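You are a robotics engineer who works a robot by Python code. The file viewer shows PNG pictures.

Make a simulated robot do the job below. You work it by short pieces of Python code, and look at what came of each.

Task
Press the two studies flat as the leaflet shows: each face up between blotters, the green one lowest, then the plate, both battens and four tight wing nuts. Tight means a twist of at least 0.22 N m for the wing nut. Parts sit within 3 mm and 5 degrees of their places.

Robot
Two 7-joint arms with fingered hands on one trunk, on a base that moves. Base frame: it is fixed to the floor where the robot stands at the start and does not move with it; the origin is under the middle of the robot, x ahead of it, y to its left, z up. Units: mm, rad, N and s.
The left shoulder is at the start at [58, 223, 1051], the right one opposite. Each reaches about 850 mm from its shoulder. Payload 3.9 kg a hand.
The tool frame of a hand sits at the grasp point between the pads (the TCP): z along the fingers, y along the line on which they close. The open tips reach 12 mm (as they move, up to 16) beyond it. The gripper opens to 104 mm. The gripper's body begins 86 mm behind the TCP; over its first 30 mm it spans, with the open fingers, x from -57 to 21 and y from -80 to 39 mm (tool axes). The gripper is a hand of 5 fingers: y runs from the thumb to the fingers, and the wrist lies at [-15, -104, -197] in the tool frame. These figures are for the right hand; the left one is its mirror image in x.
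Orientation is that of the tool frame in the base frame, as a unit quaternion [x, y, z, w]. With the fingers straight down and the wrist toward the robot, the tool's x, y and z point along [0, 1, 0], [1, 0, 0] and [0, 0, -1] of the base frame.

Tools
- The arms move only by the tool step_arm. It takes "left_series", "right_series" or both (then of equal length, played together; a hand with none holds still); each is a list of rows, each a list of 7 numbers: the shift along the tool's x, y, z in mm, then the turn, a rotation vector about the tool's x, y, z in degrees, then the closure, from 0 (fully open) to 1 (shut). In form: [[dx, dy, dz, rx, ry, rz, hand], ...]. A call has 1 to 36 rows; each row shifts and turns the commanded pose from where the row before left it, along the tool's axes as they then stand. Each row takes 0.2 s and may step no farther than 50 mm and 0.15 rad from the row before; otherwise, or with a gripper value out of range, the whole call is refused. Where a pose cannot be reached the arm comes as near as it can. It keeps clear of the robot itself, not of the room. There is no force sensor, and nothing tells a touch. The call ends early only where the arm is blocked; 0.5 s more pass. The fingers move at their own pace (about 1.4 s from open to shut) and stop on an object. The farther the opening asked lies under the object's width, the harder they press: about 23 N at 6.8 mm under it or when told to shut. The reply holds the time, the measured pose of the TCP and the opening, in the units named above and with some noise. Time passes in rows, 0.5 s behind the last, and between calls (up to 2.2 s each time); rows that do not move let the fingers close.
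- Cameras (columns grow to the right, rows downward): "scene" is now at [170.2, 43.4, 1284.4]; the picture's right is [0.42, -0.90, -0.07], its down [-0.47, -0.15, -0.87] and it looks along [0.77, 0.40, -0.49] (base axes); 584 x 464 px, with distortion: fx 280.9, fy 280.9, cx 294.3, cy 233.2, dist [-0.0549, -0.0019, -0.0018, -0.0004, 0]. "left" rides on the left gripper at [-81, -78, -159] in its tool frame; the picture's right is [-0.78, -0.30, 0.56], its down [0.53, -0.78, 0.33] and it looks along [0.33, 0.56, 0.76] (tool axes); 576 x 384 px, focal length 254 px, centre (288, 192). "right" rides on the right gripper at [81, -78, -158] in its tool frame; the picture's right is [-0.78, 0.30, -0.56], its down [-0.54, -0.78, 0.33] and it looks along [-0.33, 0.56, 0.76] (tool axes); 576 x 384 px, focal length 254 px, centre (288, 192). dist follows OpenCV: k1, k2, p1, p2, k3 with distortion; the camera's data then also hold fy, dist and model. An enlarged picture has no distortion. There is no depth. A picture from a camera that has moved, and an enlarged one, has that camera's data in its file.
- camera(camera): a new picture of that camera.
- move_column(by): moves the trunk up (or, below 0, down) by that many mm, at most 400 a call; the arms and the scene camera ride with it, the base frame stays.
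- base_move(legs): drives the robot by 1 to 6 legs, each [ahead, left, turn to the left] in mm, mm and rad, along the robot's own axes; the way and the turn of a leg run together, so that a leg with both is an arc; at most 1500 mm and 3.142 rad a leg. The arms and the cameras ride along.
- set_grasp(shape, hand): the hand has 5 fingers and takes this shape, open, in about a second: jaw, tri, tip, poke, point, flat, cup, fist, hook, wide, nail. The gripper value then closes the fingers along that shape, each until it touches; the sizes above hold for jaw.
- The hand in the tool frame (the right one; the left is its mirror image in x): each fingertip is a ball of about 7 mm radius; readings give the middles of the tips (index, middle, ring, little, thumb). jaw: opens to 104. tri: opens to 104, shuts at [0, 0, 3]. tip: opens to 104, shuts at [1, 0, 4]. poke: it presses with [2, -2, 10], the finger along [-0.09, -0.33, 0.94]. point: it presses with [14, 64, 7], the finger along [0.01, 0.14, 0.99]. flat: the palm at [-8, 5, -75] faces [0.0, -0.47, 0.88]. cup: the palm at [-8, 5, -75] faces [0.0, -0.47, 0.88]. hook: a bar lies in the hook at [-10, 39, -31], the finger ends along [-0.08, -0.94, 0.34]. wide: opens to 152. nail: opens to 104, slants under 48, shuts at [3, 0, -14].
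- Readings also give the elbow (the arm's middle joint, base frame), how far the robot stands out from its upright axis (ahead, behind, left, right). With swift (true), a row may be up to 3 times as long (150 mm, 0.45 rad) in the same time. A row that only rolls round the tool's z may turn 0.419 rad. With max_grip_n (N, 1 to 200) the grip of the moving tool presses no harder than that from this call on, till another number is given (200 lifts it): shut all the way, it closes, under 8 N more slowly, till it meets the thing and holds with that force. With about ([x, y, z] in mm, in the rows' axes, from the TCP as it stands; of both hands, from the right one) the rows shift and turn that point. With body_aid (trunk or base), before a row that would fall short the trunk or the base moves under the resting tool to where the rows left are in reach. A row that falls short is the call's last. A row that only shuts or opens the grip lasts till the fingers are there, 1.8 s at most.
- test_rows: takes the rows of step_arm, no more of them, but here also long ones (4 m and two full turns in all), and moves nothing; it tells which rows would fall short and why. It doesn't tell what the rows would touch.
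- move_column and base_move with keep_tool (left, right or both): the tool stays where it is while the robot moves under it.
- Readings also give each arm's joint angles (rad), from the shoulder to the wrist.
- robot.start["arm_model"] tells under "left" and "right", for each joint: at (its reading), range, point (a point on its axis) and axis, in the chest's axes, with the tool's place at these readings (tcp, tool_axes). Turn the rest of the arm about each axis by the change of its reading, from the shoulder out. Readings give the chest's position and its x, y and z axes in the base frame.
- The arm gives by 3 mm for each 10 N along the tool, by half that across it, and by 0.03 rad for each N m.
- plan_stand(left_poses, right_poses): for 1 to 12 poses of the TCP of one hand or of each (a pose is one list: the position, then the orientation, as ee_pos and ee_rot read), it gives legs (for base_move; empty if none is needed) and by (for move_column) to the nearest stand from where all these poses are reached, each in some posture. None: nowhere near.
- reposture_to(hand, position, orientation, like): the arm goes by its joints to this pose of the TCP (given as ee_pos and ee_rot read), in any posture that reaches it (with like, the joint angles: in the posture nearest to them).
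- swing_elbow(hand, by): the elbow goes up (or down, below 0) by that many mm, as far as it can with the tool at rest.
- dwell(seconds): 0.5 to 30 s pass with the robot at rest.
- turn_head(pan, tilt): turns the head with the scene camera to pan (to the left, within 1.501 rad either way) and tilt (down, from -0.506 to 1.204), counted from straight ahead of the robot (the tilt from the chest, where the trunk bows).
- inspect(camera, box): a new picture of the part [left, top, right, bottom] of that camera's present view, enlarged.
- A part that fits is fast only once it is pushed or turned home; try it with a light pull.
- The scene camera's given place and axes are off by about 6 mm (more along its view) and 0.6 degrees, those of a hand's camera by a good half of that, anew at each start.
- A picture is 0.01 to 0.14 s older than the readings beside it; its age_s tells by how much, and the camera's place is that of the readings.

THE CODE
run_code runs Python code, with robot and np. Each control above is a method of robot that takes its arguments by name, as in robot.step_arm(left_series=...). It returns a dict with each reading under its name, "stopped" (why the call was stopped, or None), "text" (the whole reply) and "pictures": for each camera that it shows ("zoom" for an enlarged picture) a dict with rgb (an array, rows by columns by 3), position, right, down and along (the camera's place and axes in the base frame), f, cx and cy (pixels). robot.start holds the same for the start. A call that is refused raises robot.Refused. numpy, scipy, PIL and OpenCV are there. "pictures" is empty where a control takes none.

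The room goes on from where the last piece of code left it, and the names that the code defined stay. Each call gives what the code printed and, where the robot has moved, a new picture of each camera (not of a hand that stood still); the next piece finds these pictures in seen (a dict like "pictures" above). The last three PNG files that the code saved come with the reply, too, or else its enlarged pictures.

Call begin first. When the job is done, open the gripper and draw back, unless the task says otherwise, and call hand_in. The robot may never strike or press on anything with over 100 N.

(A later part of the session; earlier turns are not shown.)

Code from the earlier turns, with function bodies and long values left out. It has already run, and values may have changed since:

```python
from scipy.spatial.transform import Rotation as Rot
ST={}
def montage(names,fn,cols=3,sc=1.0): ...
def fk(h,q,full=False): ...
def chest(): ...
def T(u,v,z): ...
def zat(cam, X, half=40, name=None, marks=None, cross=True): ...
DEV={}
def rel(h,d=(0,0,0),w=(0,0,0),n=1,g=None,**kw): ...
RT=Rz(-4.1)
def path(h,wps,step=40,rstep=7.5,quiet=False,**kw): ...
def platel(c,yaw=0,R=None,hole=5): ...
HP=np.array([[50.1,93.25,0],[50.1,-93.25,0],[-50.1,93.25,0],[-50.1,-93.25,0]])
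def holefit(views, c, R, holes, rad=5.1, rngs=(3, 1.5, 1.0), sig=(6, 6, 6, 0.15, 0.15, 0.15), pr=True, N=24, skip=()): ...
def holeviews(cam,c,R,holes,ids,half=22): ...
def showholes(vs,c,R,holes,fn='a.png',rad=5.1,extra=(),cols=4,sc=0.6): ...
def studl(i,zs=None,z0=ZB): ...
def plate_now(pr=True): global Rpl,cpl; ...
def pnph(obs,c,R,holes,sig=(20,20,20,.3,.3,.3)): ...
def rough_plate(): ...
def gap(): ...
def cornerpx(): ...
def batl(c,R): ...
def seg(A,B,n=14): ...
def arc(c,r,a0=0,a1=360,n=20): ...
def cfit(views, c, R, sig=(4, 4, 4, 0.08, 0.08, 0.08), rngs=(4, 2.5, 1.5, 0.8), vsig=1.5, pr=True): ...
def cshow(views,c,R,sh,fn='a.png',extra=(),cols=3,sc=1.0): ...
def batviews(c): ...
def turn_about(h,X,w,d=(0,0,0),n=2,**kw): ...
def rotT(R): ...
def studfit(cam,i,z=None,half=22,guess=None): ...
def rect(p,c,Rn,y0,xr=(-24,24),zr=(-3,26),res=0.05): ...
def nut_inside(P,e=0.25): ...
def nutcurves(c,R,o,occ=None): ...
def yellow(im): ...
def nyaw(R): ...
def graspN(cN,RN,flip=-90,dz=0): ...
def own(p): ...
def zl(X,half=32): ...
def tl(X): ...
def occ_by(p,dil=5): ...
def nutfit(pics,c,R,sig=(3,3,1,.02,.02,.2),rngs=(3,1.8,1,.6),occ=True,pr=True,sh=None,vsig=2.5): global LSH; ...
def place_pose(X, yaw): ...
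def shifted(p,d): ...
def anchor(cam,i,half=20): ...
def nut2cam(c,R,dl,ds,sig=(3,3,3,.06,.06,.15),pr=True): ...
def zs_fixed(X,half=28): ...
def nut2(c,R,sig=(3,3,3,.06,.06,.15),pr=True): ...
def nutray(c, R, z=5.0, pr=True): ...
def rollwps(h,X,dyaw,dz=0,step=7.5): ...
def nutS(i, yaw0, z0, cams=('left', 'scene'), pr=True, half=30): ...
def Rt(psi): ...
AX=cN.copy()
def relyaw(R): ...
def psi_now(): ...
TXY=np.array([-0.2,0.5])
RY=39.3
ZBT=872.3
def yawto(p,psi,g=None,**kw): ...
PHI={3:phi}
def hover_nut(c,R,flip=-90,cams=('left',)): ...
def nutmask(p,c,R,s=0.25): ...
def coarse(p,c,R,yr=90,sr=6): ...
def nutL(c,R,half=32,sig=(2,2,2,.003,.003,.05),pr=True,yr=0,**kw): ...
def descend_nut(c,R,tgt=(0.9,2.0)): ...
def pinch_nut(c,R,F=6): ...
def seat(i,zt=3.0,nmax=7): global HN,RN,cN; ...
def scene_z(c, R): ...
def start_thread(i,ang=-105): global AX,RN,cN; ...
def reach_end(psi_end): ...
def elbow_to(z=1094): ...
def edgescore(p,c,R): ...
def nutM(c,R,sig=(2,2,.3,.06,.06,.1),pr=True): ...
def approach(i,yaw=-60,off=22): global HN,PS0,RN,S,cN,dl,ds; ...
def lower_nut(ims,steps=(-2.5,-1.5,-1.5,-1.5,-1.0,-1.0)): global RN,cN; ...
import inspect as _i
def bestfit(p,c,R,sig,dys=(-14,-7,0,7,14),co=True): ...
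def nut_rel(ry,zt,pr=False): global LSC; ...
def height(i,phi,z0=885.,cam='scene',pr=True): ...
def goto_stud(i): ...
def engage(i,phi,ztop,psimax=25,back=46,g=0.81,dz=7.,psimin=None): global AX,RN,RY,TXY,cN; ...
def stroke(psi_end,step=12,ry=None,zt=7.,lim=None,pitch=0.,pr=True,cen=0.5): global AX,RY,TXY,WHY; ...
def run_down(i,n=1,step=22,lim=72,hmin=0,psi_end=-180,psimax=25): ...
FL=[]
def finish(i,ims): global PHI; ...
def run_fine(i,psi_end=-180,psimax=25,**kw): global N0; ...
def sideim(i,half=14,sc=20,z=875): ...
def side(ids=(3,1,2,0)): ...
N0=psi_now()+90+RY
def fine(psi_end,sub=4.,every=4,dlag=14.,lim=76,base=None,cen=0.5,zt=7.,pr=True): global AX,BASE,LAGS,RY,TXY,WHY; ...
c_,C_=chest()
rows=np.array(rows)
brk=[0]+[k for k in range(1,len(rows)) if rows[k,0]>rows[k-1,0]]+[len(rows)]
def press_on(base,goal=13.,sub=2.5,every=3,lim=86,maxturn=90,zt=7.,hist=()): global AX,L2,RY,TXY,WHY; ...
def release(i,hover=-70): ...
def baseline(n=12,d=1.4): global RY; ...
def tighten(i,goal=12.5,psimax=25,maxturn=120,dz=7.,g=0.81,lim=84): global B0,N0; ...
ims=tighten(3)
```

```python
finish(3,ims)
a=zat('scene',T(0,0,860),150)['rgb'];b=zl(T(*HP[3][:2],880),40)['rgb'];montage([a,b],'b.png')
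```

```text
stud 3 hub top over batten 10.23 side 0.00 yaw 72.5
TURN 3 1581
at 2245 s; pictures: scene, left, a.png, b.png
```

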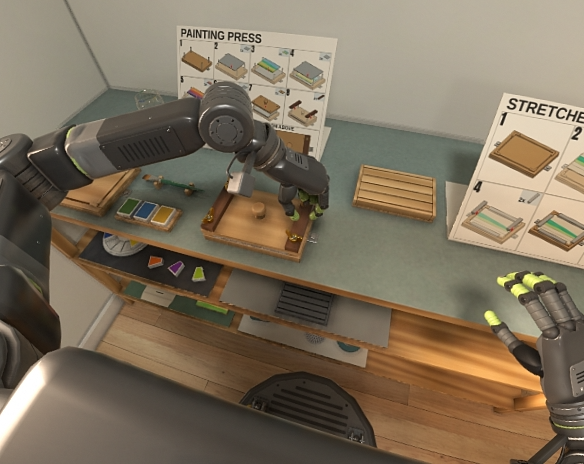

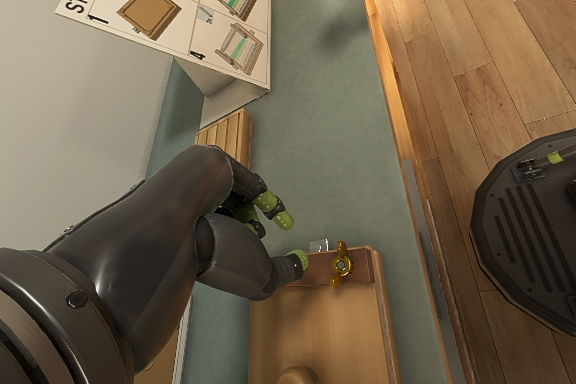

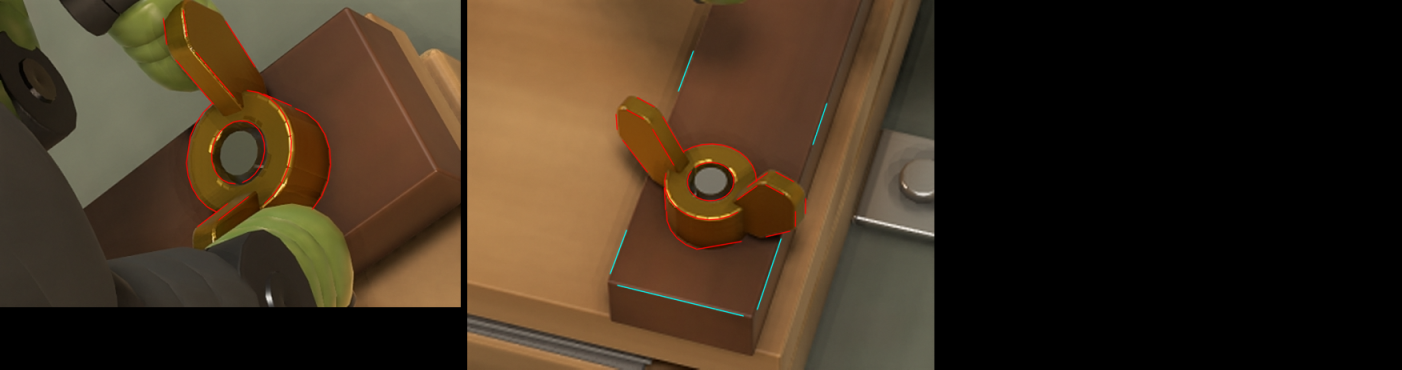

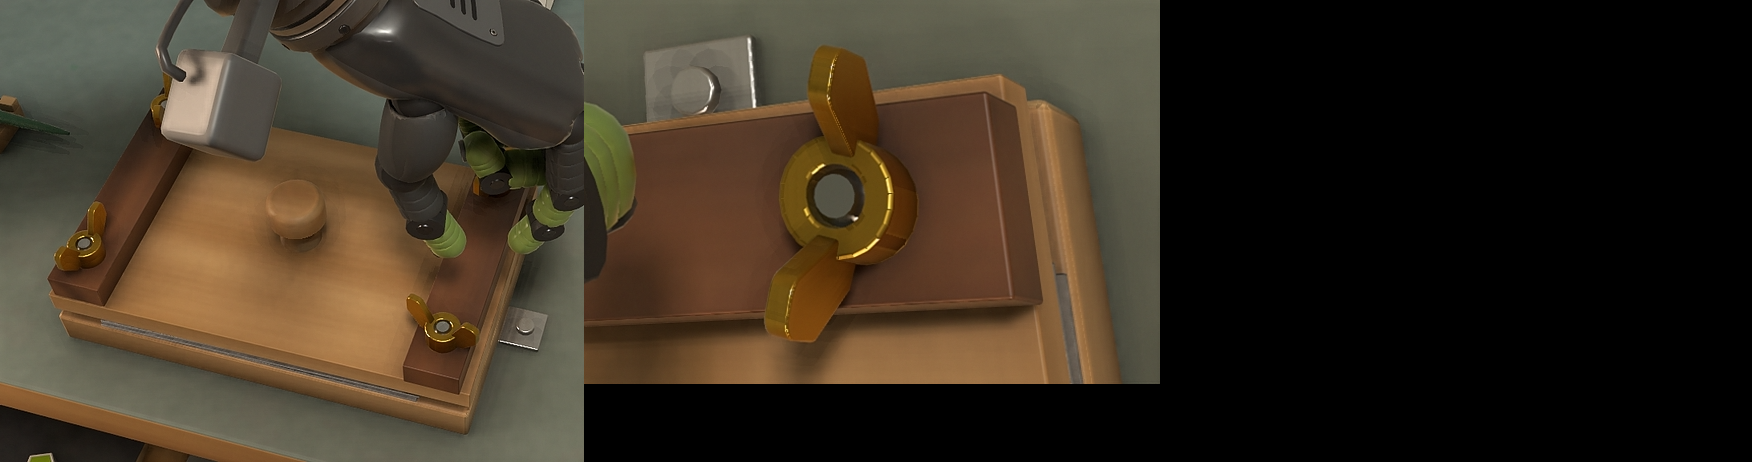

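```python
s2=_i.getsource(press_on).replace("done=len(L2)>=8 and m>=goal;","done=(len(L2)>=8 and m>=goal) or (len(L2)>=2 and np.mean(L2[-2:])>=15.5) or lag>=19;").replace("sub=2.5,every=3","sub=2.2,every=3")
exec(s2)
im=goto_stud(0);ims=tighten(0)
```

```text
base [703.9, 605.4, -0.078] chest [693.0, 606.8, 1144.3]
T stand [-412.9  -21.1    0. ]
stud 0 hub top over batten 9.44 side 0.68 yaw 13.7
engage fit score 27 off [ 1.8 -0.2 -0. ] dyaw -0.1
engaged at psi -118 rel 42.0 nut in tool [-1.9  0.9  7.1] DEV [ 0.4  2.4 -0.8]
baseline [ 2. -1.  2. -1. -1.  4. -2.  3.  2.  2. -1.  1.  1.] mean 0.8
psi -143 rel 67.1 nut 13.9 xy(-1.8,1.1) sc 21 idx [-0.1 16.8  4.2] th [ -2.7 -13.6   2.4] lag 3 6 7 mean 5.3 dev [1.1 1.3 1. ]
psi -150 rel 72.2 nut 12.3 xy(-2.3,1.0) sc 25 idx [ 0.1 18.   5.3] th [ -2.  -15.    2.3] lag 5 2 2 mean 4.1 dev [1.5 0.9 1.4]
psi -156 rel 71.8 nut 5.4 xy(-2.1,0.6) sc 28 idx [-0.4 18.7  5. ] th [ -2.8 -15.7   2.3] lag 7 8 9 mean 5.8 dev [ 0.9 -0.6  0.2]
psi -163 rel 72.4 nut -0.6 xy(-2.2,1.5) sc 29 idx [ 0.1 19.   5.2] th [ -2.8 -15.7   2.3] lag 7 7 6 mean 6.2 dev [ 3.1 -0.8  1.1]
psi -170 rel 73.8 nut -5.8 xy(-2.6,1.2) sc 29 idx [ 0.1 19.   5.2] th [ -3.9 -16.3   1.8] lag 7 10 10 mean 8.2 dev [ 0.1 -0.6  2.2]
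psi -176 rel 74.3 nut -11.9 xy(-2.5,1.3) sc 28 idx [ 0.1 19.   5.2] th [ -3.9 -16.3   1.8] lag 9 6 8 mean 8.0 dev [ 0.1 -0.8  2.2]
psi -180 rel 74.3 nut -15.7 xy(-2.5,1.2) sc 28 idx [ 0.1 19.   5.2] th [ -3.4 -17.7   3.2] lag 4 7 mean 7.7 dev [ 2.  -2.   2.2]
STOP: end mean lag 7.7 -> 0.26 N m
at 2272 s; pictures: scene, right, left, a.png
```

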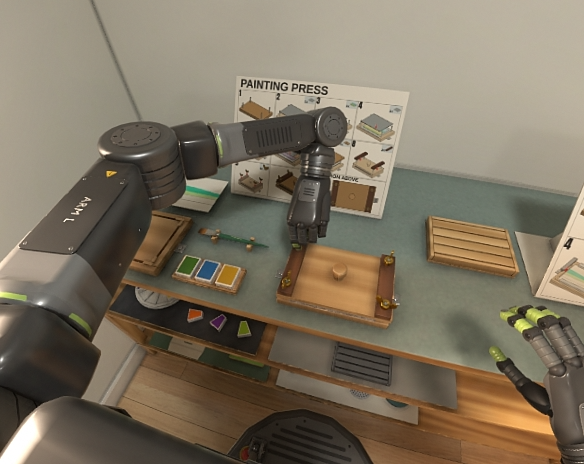

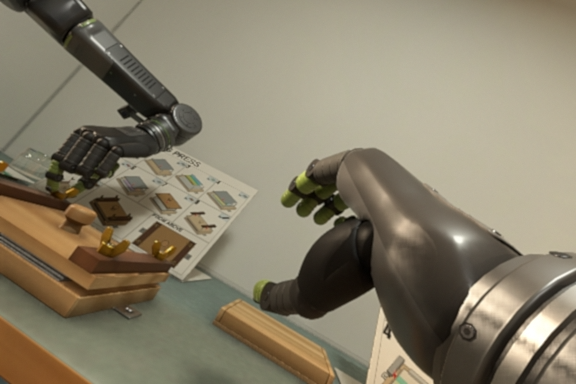

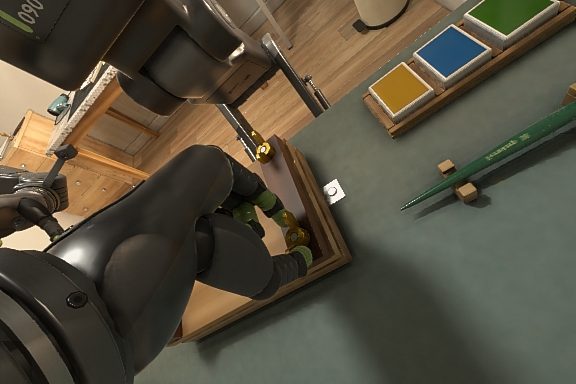

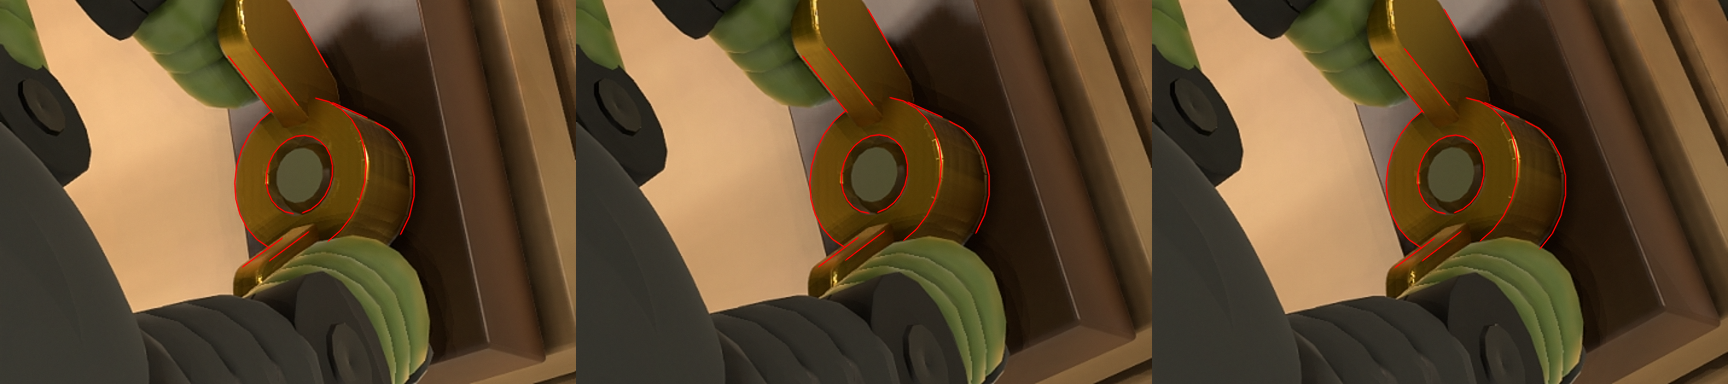

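```python
finish(0,ims);ims=tighten(0,psimax=36,maxturn=150)
```

```text
stud 0 hub top over batten 9.48 side 0.64 yaw -15.3
TURN 0 1483
engage fit score 26 off [ 0.6 -2.6 -0.1] dyaw -0.1
engaged at psi 33 rel 42.3 nut in tool [-0.5  1.   7. ] DEV [-0.3  0.9  1. ]
baseline [ 7.  3.  6.  3.  6.  2. 10.  6.  6.  2.  8.  6.  3.] mean 5.2
psi 8 rel 66.4 nut 164.2 xy(-0.6,-0.1) sc 29 idx [ 0.2 17.5  3.6] th [ -0.7 -18.3   3.2] lag 4 2 2 mean 2.7 dev [-0.3  1.7  0.8]
psi 1 rel 70.7 nut 161.9 xy(-1.3,-0.4) sc 30 idx [ 0.3 16.6  4.2] th [ -0.7 -19.5   3. ] lag 3 6 7 mean 3.9 dev [ 0.3  2.6 -0.3]
psi -5 rel 68.2 nut 152.8 xy(-1.0,-0.6) sc 30 idx [ 0.3 16.6  4.2] th [  1.  -17.3   4.2] lag 13 9 11 mean 6.6 dev [ 0.2  1.9 -0.1]
psi -12 rel 67.9 nut 146.0 xy(-0.9,-0.7) sc 30 idx [ 0.3 16.6  4.2] th [  0.9 -18.1   3. ] lag 6 12 6 mean 8.8 dev [ 0.2  1.8 -0.3]
psi -19 rel 67.8 nut 139.2 xy(-0.8,-0.5) sc 31 idx [ 0.3 16.6  4.2] th [  0.9 -18.1   3. ] lag 10 12 11 mean 9.7 dev [-0.5  2.1  0.3]
psi -25 rel 68.8 nut 133.6 xy(-1.0,-0.8) sc 30 idx [ 0.3 16.6  4.2] th [ -1.  -17.7   3.5] lag 11 11 10 mean 10.5 dev [0.  2.  0.3]
psi -32 rel 72.3 nut 130.5 xy(-1.9,-1.0) sc 29 idx [ 0.3 16.6  4.2] th [ -2.5 -17.7   2.9] lag 5 11 13 mean 10.5 dev [0.1 1.4 0.9]
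psi -38 rel 78.1 nut 129.8 xy(-2.8,-0.4) sc 27 idx [-0.2 17.5  4.5] th [ -5.  -18.    2.8] lag 12 16 24 mean 12.8 dev [1.  2.5 1.4]
STOP: goal mean lag 12.8 -> 0.43 N m
at 2305 s; pictures: scene, left, a.png
```

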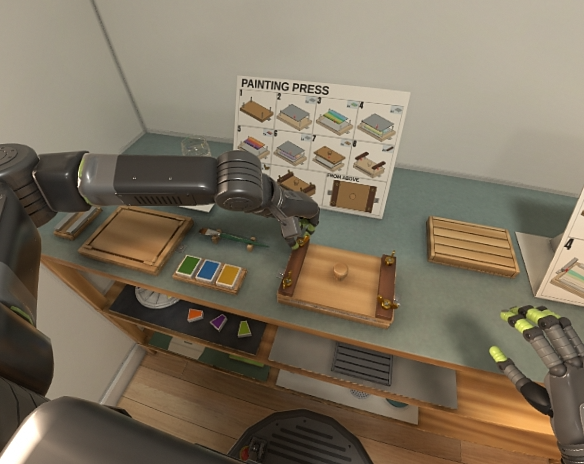

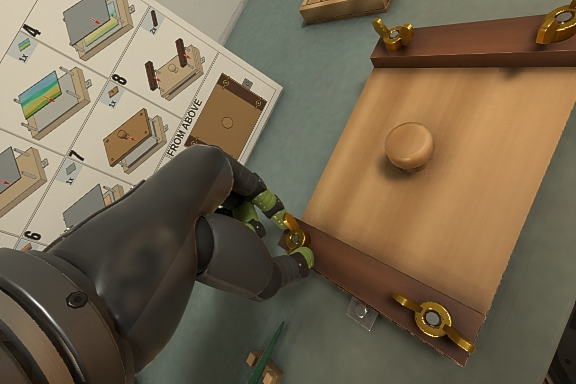

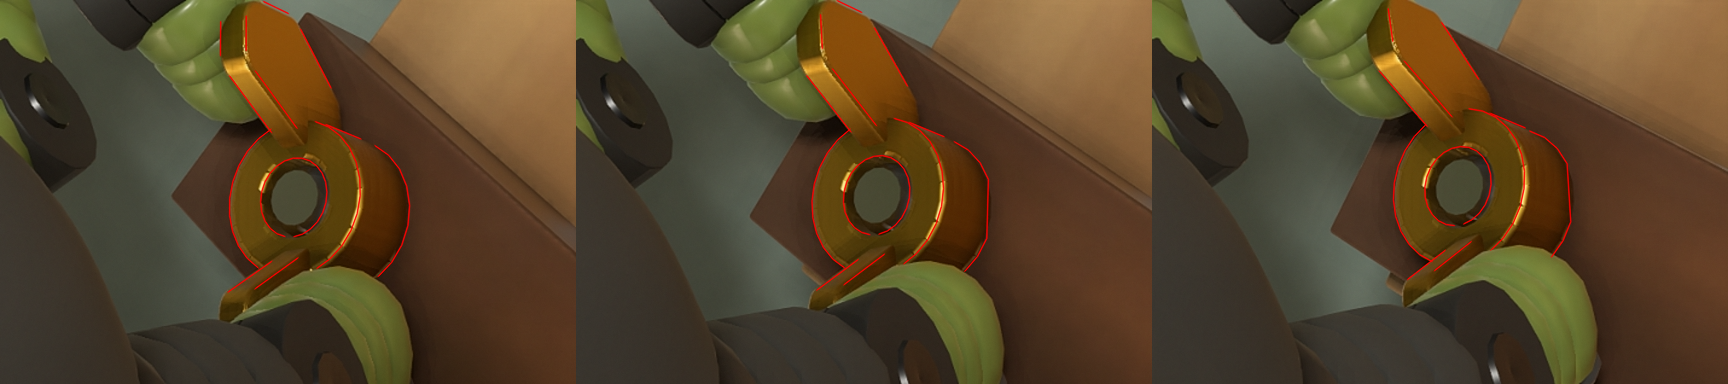

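```python
finish(0,ims)
im=goto_stud(2);ims=tighten(2,psimax=45 if PHI[2]+48<45 else 25,maxturn=150)
```

```text
stud 0 hub top over batten 9.51 side 0.65 yaw -47.7
TURN 0 1518
base [675.5, 606.3, -0.072] chest [664.3, 606.3, 1147.3]
T stand [-441.3  -22.2    0. ]
stud 2 hub top over batten 8.54 side 0.24 yaw -6.2
engage fit score 25 off [0.4 1.1 0. ] dyaw -0.4
engaged at psi 41 rel 41.8 nut in tool [-2.4 -0.1  7. ] DEV [ 0.5 -0.7 -0.7]
baseline [ 3. -1.  1. -0.  2.  3.  4.  5.  5. -1.  2.  0.  5.] mean 2.0
psi 17 rel 66.0 nut 172.6 xy(-2.6,0.2) sc 25 idx [ 0.1 13.9  3.1] th [ -3.4 -14.9   2.5] lag 4 2 2 mean 2.7 dev [-0.5  0.8 -0.2]
psi 10 rel 71.6 nut 171.6 xy(-2.7,-0.2) sc 28 idx [-0.3 15.9  4.4] th [ -4.2 -16.8   2.5] lag 5 6 5 mean 4.1 dev [0.2 0.4 0.2]
psi 3 rel 72.9 nut 166.3 xy(-2.7,0.6) sc 26 idx [-0.2 17.1  3.6] th [ -5.  -16.2   3.3] lag 7 8 4 mean 5.0 dev [-0.5  0.6  0.1]
psi -3 rel 73.3 nut 160.1 xy(-2.6,0.7) sc 27 idx [-0.2 17.1  3.6] th [ -5.  -16.2   3.3] lag 3 8 9 mean 6.4 dev [-0.2  0.8 -0. ]
psi -10 rel 73.9 nut 154.1 xy(-2.7,1.0) sc 27 idx [-0.2 17.1  3.6] th [ -5.  -16.2   3.3] lag 6 9 7 mean 6.9 dev [-0.5  1.3  0.5]
psi -16 rel 74.4 nut 148.0 xy(-2.7,0.9) sc 26 idx [ 0.6 18.   3.9] th [ -5.  -16.2   3.3] lag 9 6 10 mean 8.1 dev [-0.3  1.5  0.5]
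psi -23 rel 75.6 nut 142.7 xy(-3.0,1.1) sc 25 idx [ 0.7 18.4  5.1] th [ -5.  -16.2   3.3] lag 10 9 10 mean 8.8 dev [-0.4  1.9  0.5]
psi -30 rel 76.3 nut 136.7 xy(-3.0,1.3) sc 25 idx [ 0.7 18.4  5.1] th [ -5.  -16.2   3.3] lag 13 15 10 mean 10.4 dev [-0.3  1.9  0.6]
psi -36 rel 76.7 nut 130.5 xy(-2.9,1.0) sc 25 idx [ 0.7 18.4  5.1] th [ -4.8 -16.2   2.7] lag 14 9 10 mean 11.3 dev [-0.6  1.8 -1.3]
psi -43 rel 77.8 nut 125.1 xy(-3.2,1.7) sc 27 idx [ 0.1 19.1  5.1] th [ -6.3 -15.6   2.7] lag 11 8 10 mean 10.9 dev [0.4 2.3 0.7]
psi -49 rel 78.9 nut 119.5 xy(-3.4,1.5) sc 26 idx [ 0.9 19.4  4.6] th [ -8.1 -16.    3.1] lag 8 12 14 mean 10.4 dev [1.5 1.1 0.4]
psi -56 rel 79.3 nut 113.3 xy(-3.4,1.3) sc 27 idx [ 0.9 19.4  4.6] th [ -6.2 -15.    2.7] lag 8 11 16 mean 11.1 dev [1.7 1.  0.3]
psi -63 rel 79.8 nut 107.2 xy(-3.5,1.4) sc 27 idx [ 0.9 19.4  4.6] th [ -7.6 -17.    2.8] lag 12 9 12 mean 11.9 dev [ 1.9  1.6 -0.2]
psi -69 rel 80.6 nut 101.4 xy(-3.6,1.6) sc 27 idx [ 0.9 19.4  4.6] th [ -6.8 -15.8   3.3] lag 8 16 14 mean 12.1 dev [2.1 1.1 0.5]
psi -76 rel 81.6 nut 95.8 xy(-3.9,1.4) sc 27 idx [ 0.9 19.4  4.6] th [ -8.  -18.    3.3] lag 12 11 12 mean 11.6 dev [ 1.5 -0.5 -0.4]
psi -78 rel 81.8 nut 93.8 xy(-3.9,1.5) sc 27 idx [ 0.9 19.4  4.6] th [ -8.  -18.    3.3] lag 18 mean 12.8 dev [ 1.7 -0.5 -0.4]
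STOP: goal mean lag 12.8 -> 0.43 N m
at 2354 s; pictures: scene, right, left, a.png
```

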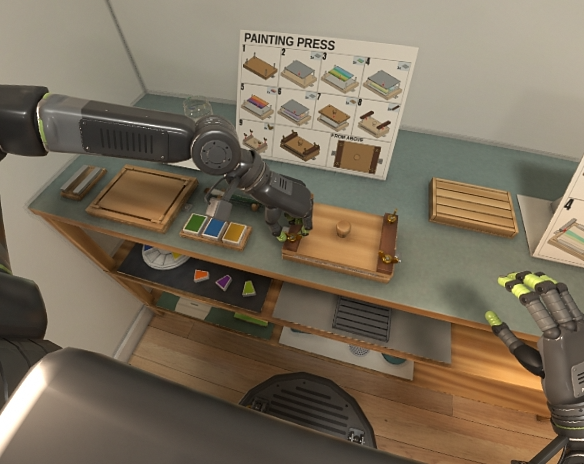

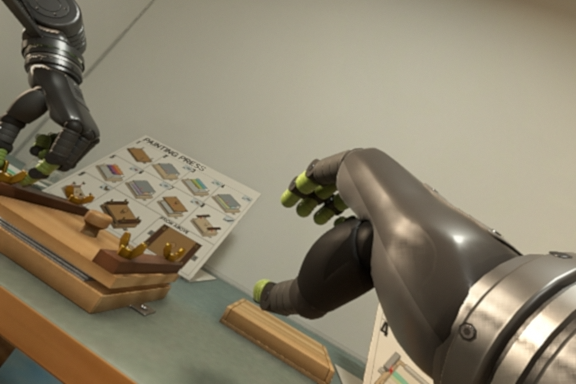

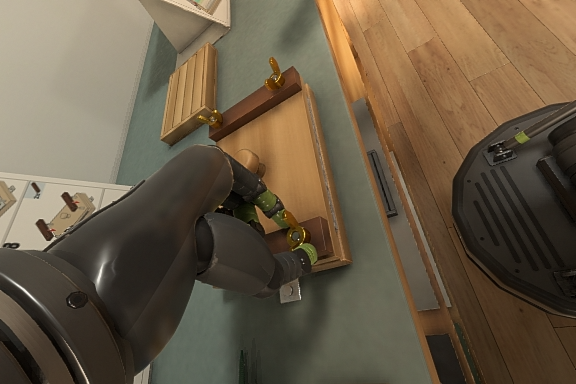

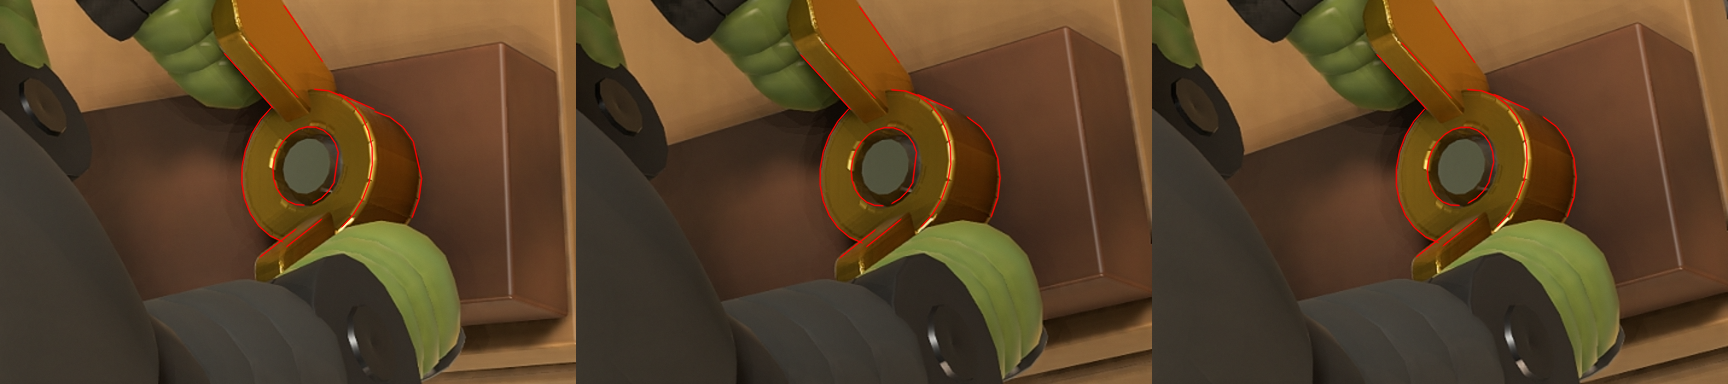

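```python
s3=s2.replace("np.mean(L2[-2:])>=15.5) or lag>=19","np.mean(L2[-2:])>=goal+3) or lag>=goal+7");exec(s3)
ims=press_on(B0,goal=15,maxturn=26,lim=88,every=2,hist=L2[-7:])
```

```text
psi -82 rel 82.2 nut 89.9 xy(-4.1,1.5) sc 27 idx [ 0.9 19.4  4.6] th [ -8.  -18.    3.3] lag 16 15 mean 14.1 dev [ 1.8 -0.5 -0.2]
psi -87 rel 84.3 nut 87.5 xy(-4.3,1.6) sc 27 idx [-0.6 18.8  4. ] th [ -7.4 -17.7   2.4] lag 15 11 mean 13.8 dev [1.3 1.5 0.1]
psi -91 rel 87.2 nut 86.0 xy(-4.9,1.6) sc 28 idx [ 0.1 17.3  3.6] th [ -9.  -15.4   1.7] lag 12 10 mean 13.7 dev [ 3.1  0.  -1.3]
psi -96 rel 88.8 nut 83.2 xy(-5.1,1.8) sc 28 idx [-0.2 18.2  3.7] th [-10.  -15.7   3.1] lag 21 15 mean 14.4 dev [ 2.5  0.1 -0.8]
STOP: limit mean lag 14.4 -> 0.48 N m
at 2359 s; pictures: scene, left, a.png
```

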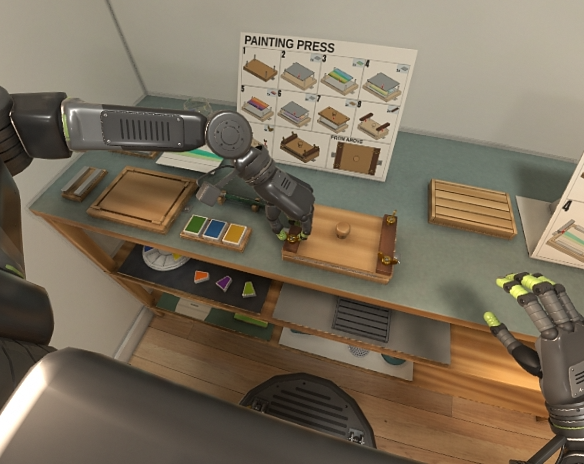

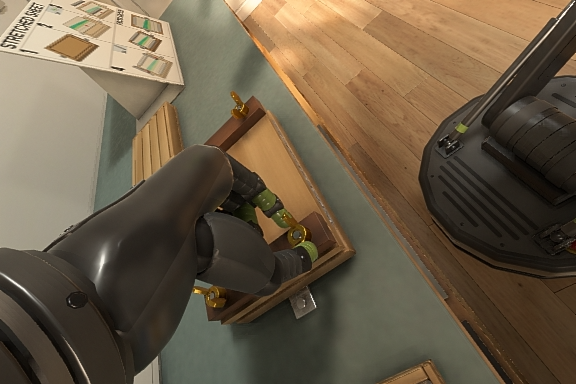

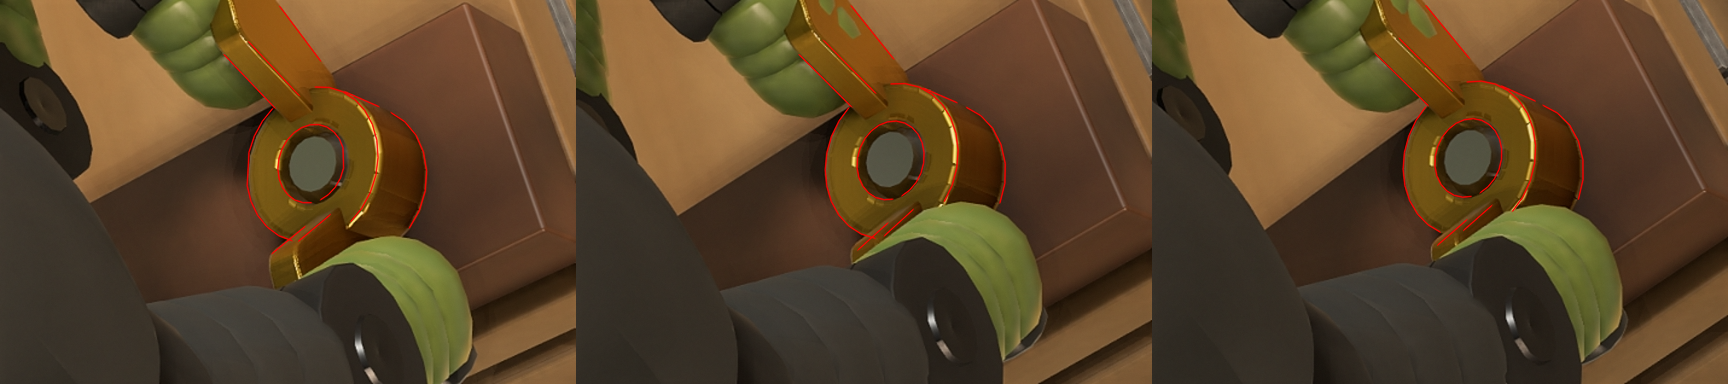

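```python
finish(2,ims)
im=goto_stud(1);ims=tighten(1,psimax=36,maxturn=150,goal=13)
```

```text
stud 2 hub top over batten 8.65 side 0.19 yaw 84.5
TURN 2 1584
base [691.5, 409.1, -0.073] chest [678.8, 408.7, 1147.8]
T stand [-411.2 -217.8    0. ]
stud 1 hub top over batten 11.27 side 0.68 yaw -18.7
engage fit score 26 off [1.7 1.2 0.1] dyaw -0.1
engaged at psi 29 rel 42.6 nut in tool [-0.4 -2.5  7.1] DEV [ 3.  -1.8  0.5]
baseline [-0.  1. -2.  4.  3. -2.  0. -1.  3. -1.  2.  3.  0.] mean 1.0
psi 4 rel 67.3 nut 161.7 xy(-1.3,-1.3) sc 26 idx [ 0.3 17.6  3.3] th [ -2.8 -15.6   3. ] lag 2 5 -0 mean 2.6 dev [-0.5 -0.2  0.6]
psi -2 rel 73.0 nut 160.8 xy(-2.1,-1.3) sc 27 idx [-0.2 17.3  3. ] th [ -3.7 -15.9   3. ] lag 2 5 6 mean 3.3 dev [0.2 0.2 0.1]
psi -9 rel 76.0 nut 157.2 xy(-2.6,-1.1) sc 26 idx [-0.2 17.3  3. ] th [ -6.3 -16.3   3.2] lag 3 6 9 mean 4.6 dev [ 0.1  0.7 -0.1]
psi -15 rel 76.8 nut 151.4 xy(-2.8,-1.3) sc 26 idx [-0.2 17.3  3. ] th [ -6.3 -16.3   3.2] lag 9 12 16 mean 8.4 dev [0.6 0.9 0. ]
psi -22 rel 78.4 nut 146.3 xy(-3.4,-1.8) sc 27 idx [-0.2 17.3  3. ] th [ -7.2 -16.8   2.9] lag 7 8 11 mean 9.9 dev [1.  1.2 0.5]
psi -29 rel 78.9 nut 140.2 xy(-3.3,-1.1) sc 27 idx [ 0.  18.   5.4] th [ -7.9 -15.6   3.2] lag 8 11 14 mean 10.9 dev [0.5 1.4 0.2]
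psi -35 rel 79.4 nut 134.2 xy(-3.4,-1.2) sc 27 idx [ 0.  18.   5.4] th [ -7.9 -15.6   3.2] lag 7 14 12 mean 10.8 dev [0.9 1.3 0.2]
psi -42 rel 79.8 nut 128.0 xy(-3.4,-1.4) sc 28 idx [ 0.  18.   5.4] th [ -7.9 -15.6   3.2] lag 13 12 14 mean 12.3 dev [ 1.1  0.3 -1. ]
psi -48 rel 80.4 nut 121.9 xy(-3.5,-1.3) sc 29 idx [ 0.  18.   5.4] th [ -6.9 -16.3   3.5] lag 11 13 11 mean 12.7 dev [ 1.1  0.2 -0.9]
psi -55 rel 81.7 nut 116.6 xy(-3.9,-0.9) sc 27 idx [-0.5 18.8  4.6] th [ -6.9 -16.4   3.6] lag 12 15 11 mean 12.4 dev [ 1.4  0.6 -0.9]
psi -62 rel 82.0 nut 110.4 xy(-3.8,-0.8) sc 28 idx [-0.5 18.8  4.6] th [ -6.9 -16.4   3.6] lag 16 13 13 mean 13.1 dev [ 1.6  0.5 -1. ]
STOP: goal mean lag 13.1 -> 0.44 N m
at 2399 s; pictures: scene, right, left, a.png
```

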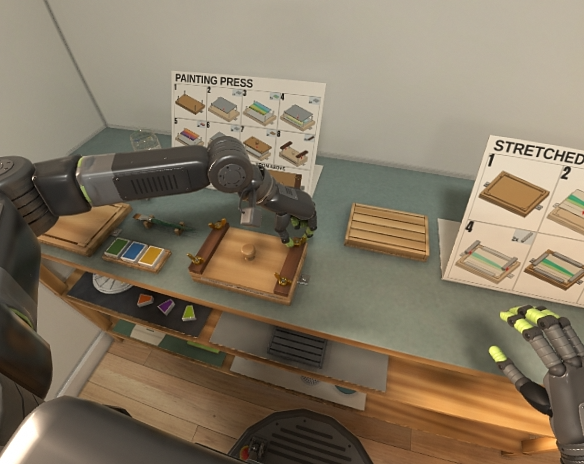

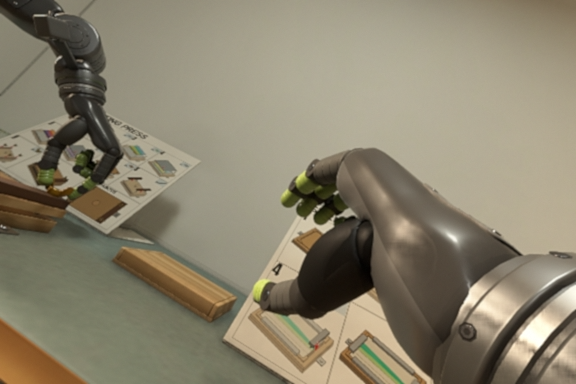

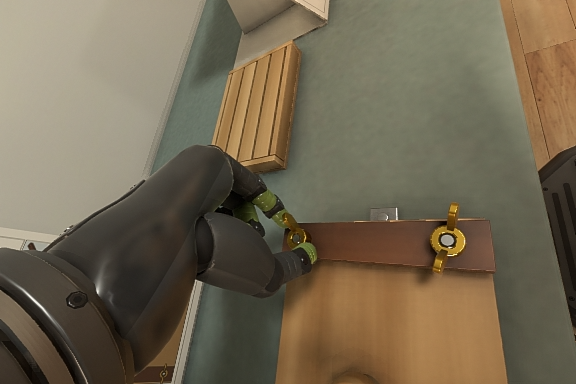

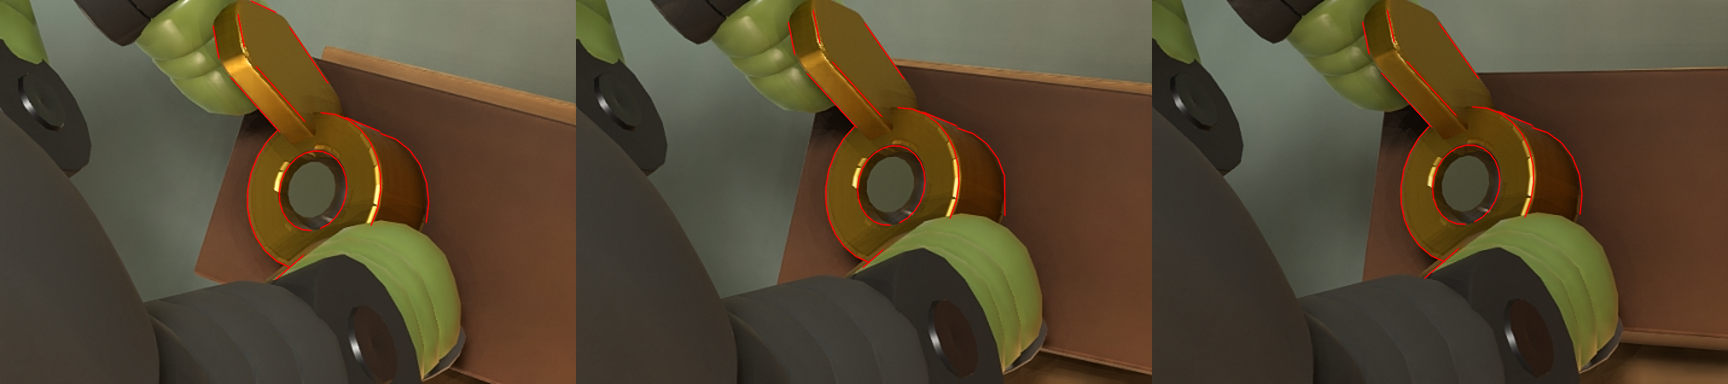

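```python
finish(1,ims)
s4=s2.replace("np.mean(L2[-2:])>=15.5) or lag>=19","np.mean(L2[-2:])>=goal+2) or lag>=goal+6").replace("sub=2.2,every=3","sub=1.8,every=2");exec(s4)
im=goto_stud(3);ims=tighten(3,maxturn=80,goal=12.5)
```

```text
stud 1 hub top over batten 11.26 side 0.63 yaw -68.4
TURN 1 1544
base [665.3, 421.5, -0.08] chest [651.2, 420.7, 1145.4]
T stand [-438.2 -207.3    0. ]
stud 3 hub top over batten 10.46 side 0.16 yaw 72.5
engage fit score 27 off [ 0.5  1.4 -0.1] dyaw 1.0
engaged at psi -59 rel 41.4 nut in tool [-1.8 -0.4  7.1] DEV [1.3 0.5 0.8]
baseline [-5.  3.  1.  1. -4. -1. -3. -1. -1. -2. -0. -2.  2.] mean -0.7
psi -80 rel 63.9 nut 73.5 xy(-2.3,0.2) sc 28 idx [ 0.4 14.8  3.9] th [ -2.7 -14.    1.5] lag -2 -0 mean -0.9 dev [2.4 0.4 0.8]
psi -84 rel 67.1 nut 73.2 xy(-2.6,0.7) sc 29 idx [ 0.3 16.1  3.6] th [ -1.2 -17.1   2.5] lag -1 7 mean 1.0 dev [2.4 0.6 0.8]
psi -88 rel 70.4 nut 72.9 xy(-2.8,1.1) sc 29 idx [ 0.1 18.1  4.1] th [ -3.2 -17.9   3.2] lag 2 1 mean 1.2 dev [1.5 1.  1.1]
psi -91 rel 73.6 nut 72.5 xy(-3.1,0.5) sc 30 idx [-0.6 17.6  4. ] th [ -4.5 -18.4   3. ] lag 5 6 mean 2.3 dev [4.  1.9 1.9]
psi -95 rel 76.9 nut 72.1 xy(-4.0,0.9) sc 29 idx [ 0.2 17.8  4.9] th [ -6.2 -17.    2.4] lag 10 11 mean 5.1 dev [0.5 0.5 1.5]
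psi -98 rel 80.3 nut 71.9 xy(-4.5,1.3) sc 30 idx [ 0.2 17.8  4.9] th [ -6.7 -17.4   1.6] lag 8 10 mean 6.6 dev [ 1.3 -0.   0.9]
psi -102 rel 84.2 nut 72.2 xy(-5.7,1.9) sc 28 idx [ 0.3 18.8  6. ] th [ -8.3 -17.6   3.3] lag 11 12 mean 9.0 dev [2.8 0.9 1.8]
STOP: limit mean lag 9.0 -> 0.30 N m
at 2425 s; pictures: scene, right, left, a.png
```

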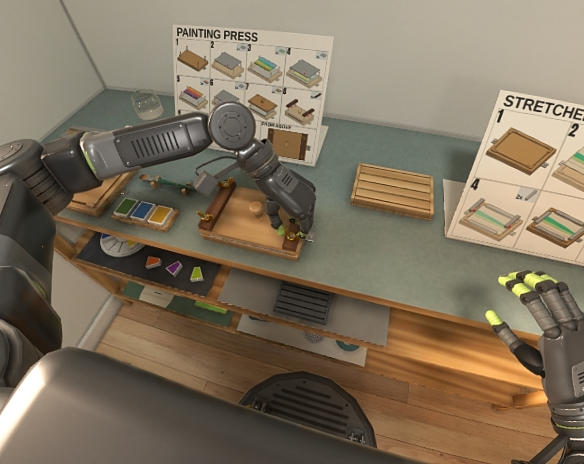

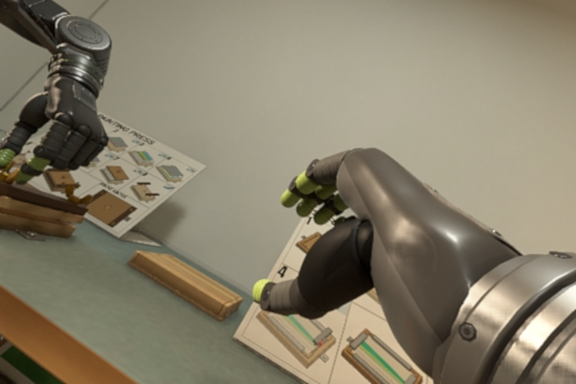

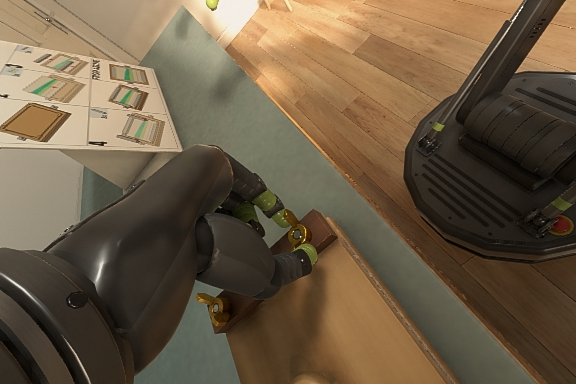

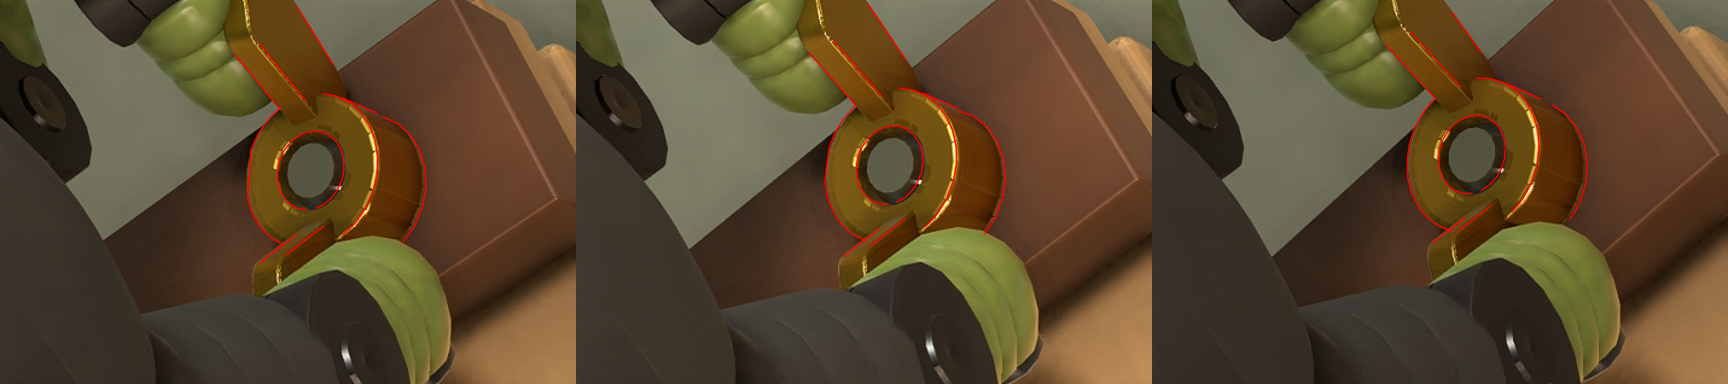

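```python
finish(3,ims)
im=goto_stud(0);ims=tighten(0,maxturn=80,goal=12.5)
```

```text
stud 3 hub top over batten 10.48 side 0.19 yaw 72.3
TURN 3 1581
base [702.1, 590.8, -0.071] chest [690.8, 590.3, 1145.6]
T stand [-413.6  -35.8    0. ]
stud 0 hub top over batten 9.50 side 0.86 yaw -47.6
engage fit score 27 off [ 0.  -1.2 -0.1] dyaw -1.0
engaged at psi -1 rel 41.6 nut in tool [-0.6 -0.6  7.1] DEV [ 1.5 -0.2  0.4]
baseline [ 2. -1.  4.  3. -0.  3.  2.  1. -2. -0. -2.  5.  4.] mean 1.3
psi -22 rel 65.5 nut 133.1 xy(-1.0,-0.9) sc 27 idx [ 0.1 17.7  4.2] th [ -0.5 -16.4   3.4] lag 2 0 mean 1.2 dev [0.1 0.4 2.2]
psi -26 rel 67.6 nut 131.6 xy(-1.5,-0.4) sc 27 idx [-0.3 17.7  3.5] th [ -2.1 -17.5   3.2] lag -1 7 mean 2.3 dev [-0.8  1.5  2.5]
psi -30 rel 71.0 nut 131.4 xy(-2.0,-0.5) sc 27 idx [-0.3 17.8  5.3] th [ -3.4 -17.2   2.3] lag 7 4 mean 3.3 dev [0.6 2.2 0.7]
psi -33 rel 74.3 nut 131.1 xy(-2.6,-0.1) sc 28 idx [ 0.3 19.5  4.9] th [ -4.7 -16.5   3. ] lag 10 8 mean 4.8 dev [1.1 2.3 2. ]
psi -37 rel 78.0 nut 131.2 xy(-3.4,-0.5) sc 27 idx [-0.2 17.5  5. ] th [ -5.6 -17.    3.1] lag 12 9 mean 7.1 dev [0.9 1.1 1.6]
psi -40 rel 81.0 nut 130.6 xy(-4.2,-0.5) sc 27 idx [ 0.4 18.5  5.4] th [ -7.1 -16.8   2.5] lag 18 13 mean 10.1 dev [2.7 3.4 1.4]
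STOP: goal mean lag 10.1 -> 0.34 N m
at 2450 s; pictures: scene, right, left, a.png
```

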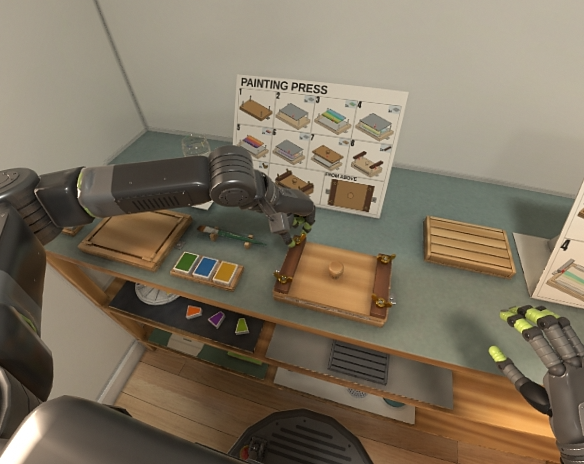

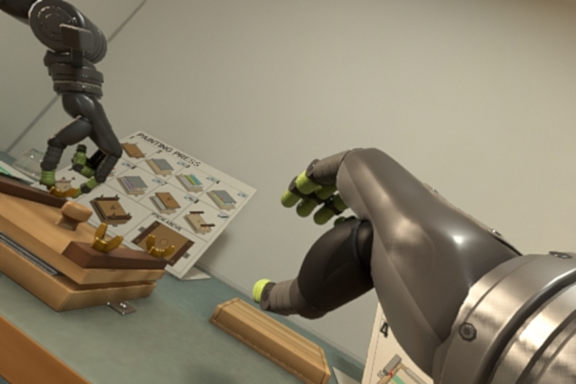

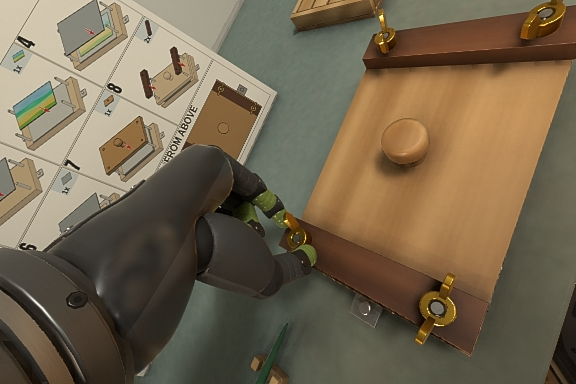

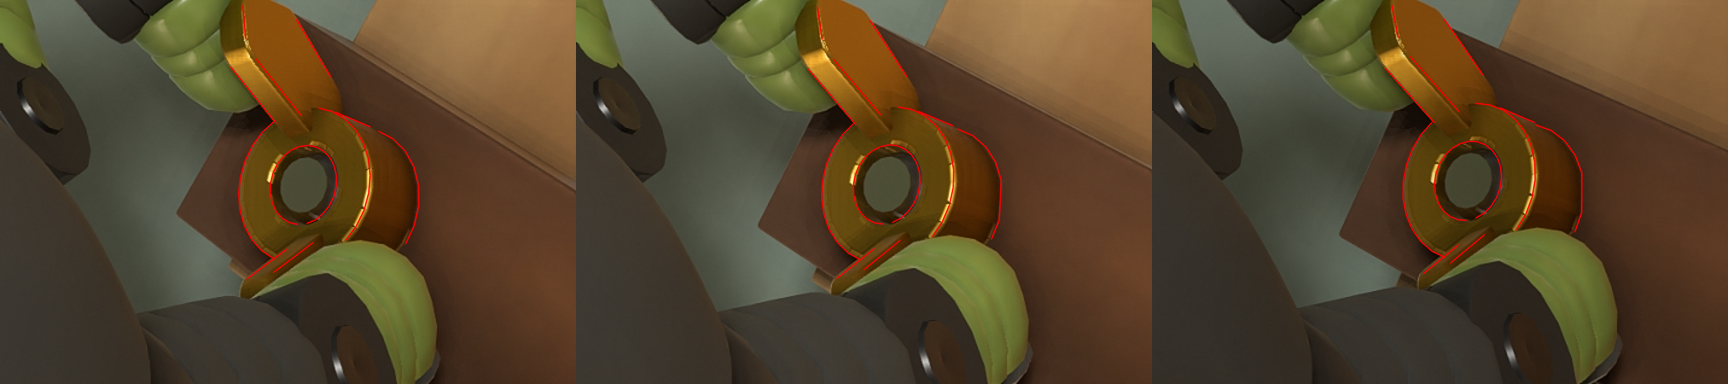

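```python
finish(0,ims)
im=goto_stud(2);ims=tighten(2,maxturn=50,goal=12.5,lim=83)
```

```text
stud 0 hub top over batten 9.60 side 0.80 yaw -47.9
TURN 0 1519
base [676.1, 602.8, -0.064] chest [665.4, 605.7, 1146.1]
T stand [-440.4  -25.7    0. ]
stud 2 hub top over batten 8.64 side 0.18 yaw 84.7
engage fit score 28 off [-0.6 -0.5 -0. ] dyaw 0.7
engaged at psi -47 rel 41.9 nut in tool [-1.2 -0.9  7.1] DEV [2.4 1.2 0.4]
baseline [ 3.  2. -3.  2. -0. -1.  1. -1.  0.  2.  0.  4.  2.] mean 0.8
psi -68 rel 63.5 nut 85.1 xy(-1.3,-0.7) sc 29 idx [ 0.8 15.7  3.2] th [ -1.7 -16.6   3.1] lag 4 3 mean 3.8 dev [1.6 1.4 0.4]
psi -72 rel 67.1 nut 85.1 xy(-1.8,-0.5) sc 29 idx [-0.1 17.3  3.5] th [ -2.2 -16.6   3.5] lag 0 6 mean 3.3 dev [1.2 2.  1.3]
psi -76 rel 71.4 nut 85.7 xy(-2.3,-0.5) sc 28 idx [ 0.1 16.4  4.1] th [ -3.2 -16.3   3.4] lag 5 6 mean 4.0 dev [1.5 1.7 1.2]
psi -79 rel 74.1 nut 84.9 xy(-2.8,-0.7) sc 29 idx [ 0.3 16.4  5.7] th [ -3.9 -17.2   3.1] lag 7 9 mean 5.0 dev [2.6 0.7 0.9]
psi -83 rel 77.6 nut 84.8 xy(-3.7,-0.7) sc 27 idx [ 0.2 17.1  5.7] th [ -5.9 -16.9   3.4] lag 10 5 mean 5.9 dev [ 2.6 -0.4  0.9]
psi -86 rel 80.6 nut 84.2 xy(-4.3,0.0) sc 28 idx [-0.4 18.7  5.5] th [ -7.  -15.5   2.6] lag 13 10 mean 8.1 dev [3.5 0.8 1.5]
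psi -90 rel 83.7 nut 83.7 xy(-5.3,-0.1) sc 26 idx [-0.4 18.7  5.5] th [ -8.5 -15.9   2.8] lag 10 9 mean 9.1 dev [2.9 2.2 1.1]
STOP: limit mean lag 9.1 -> 0.30 N m
at 2476 s; pictures: scene, right, left, a.png
```

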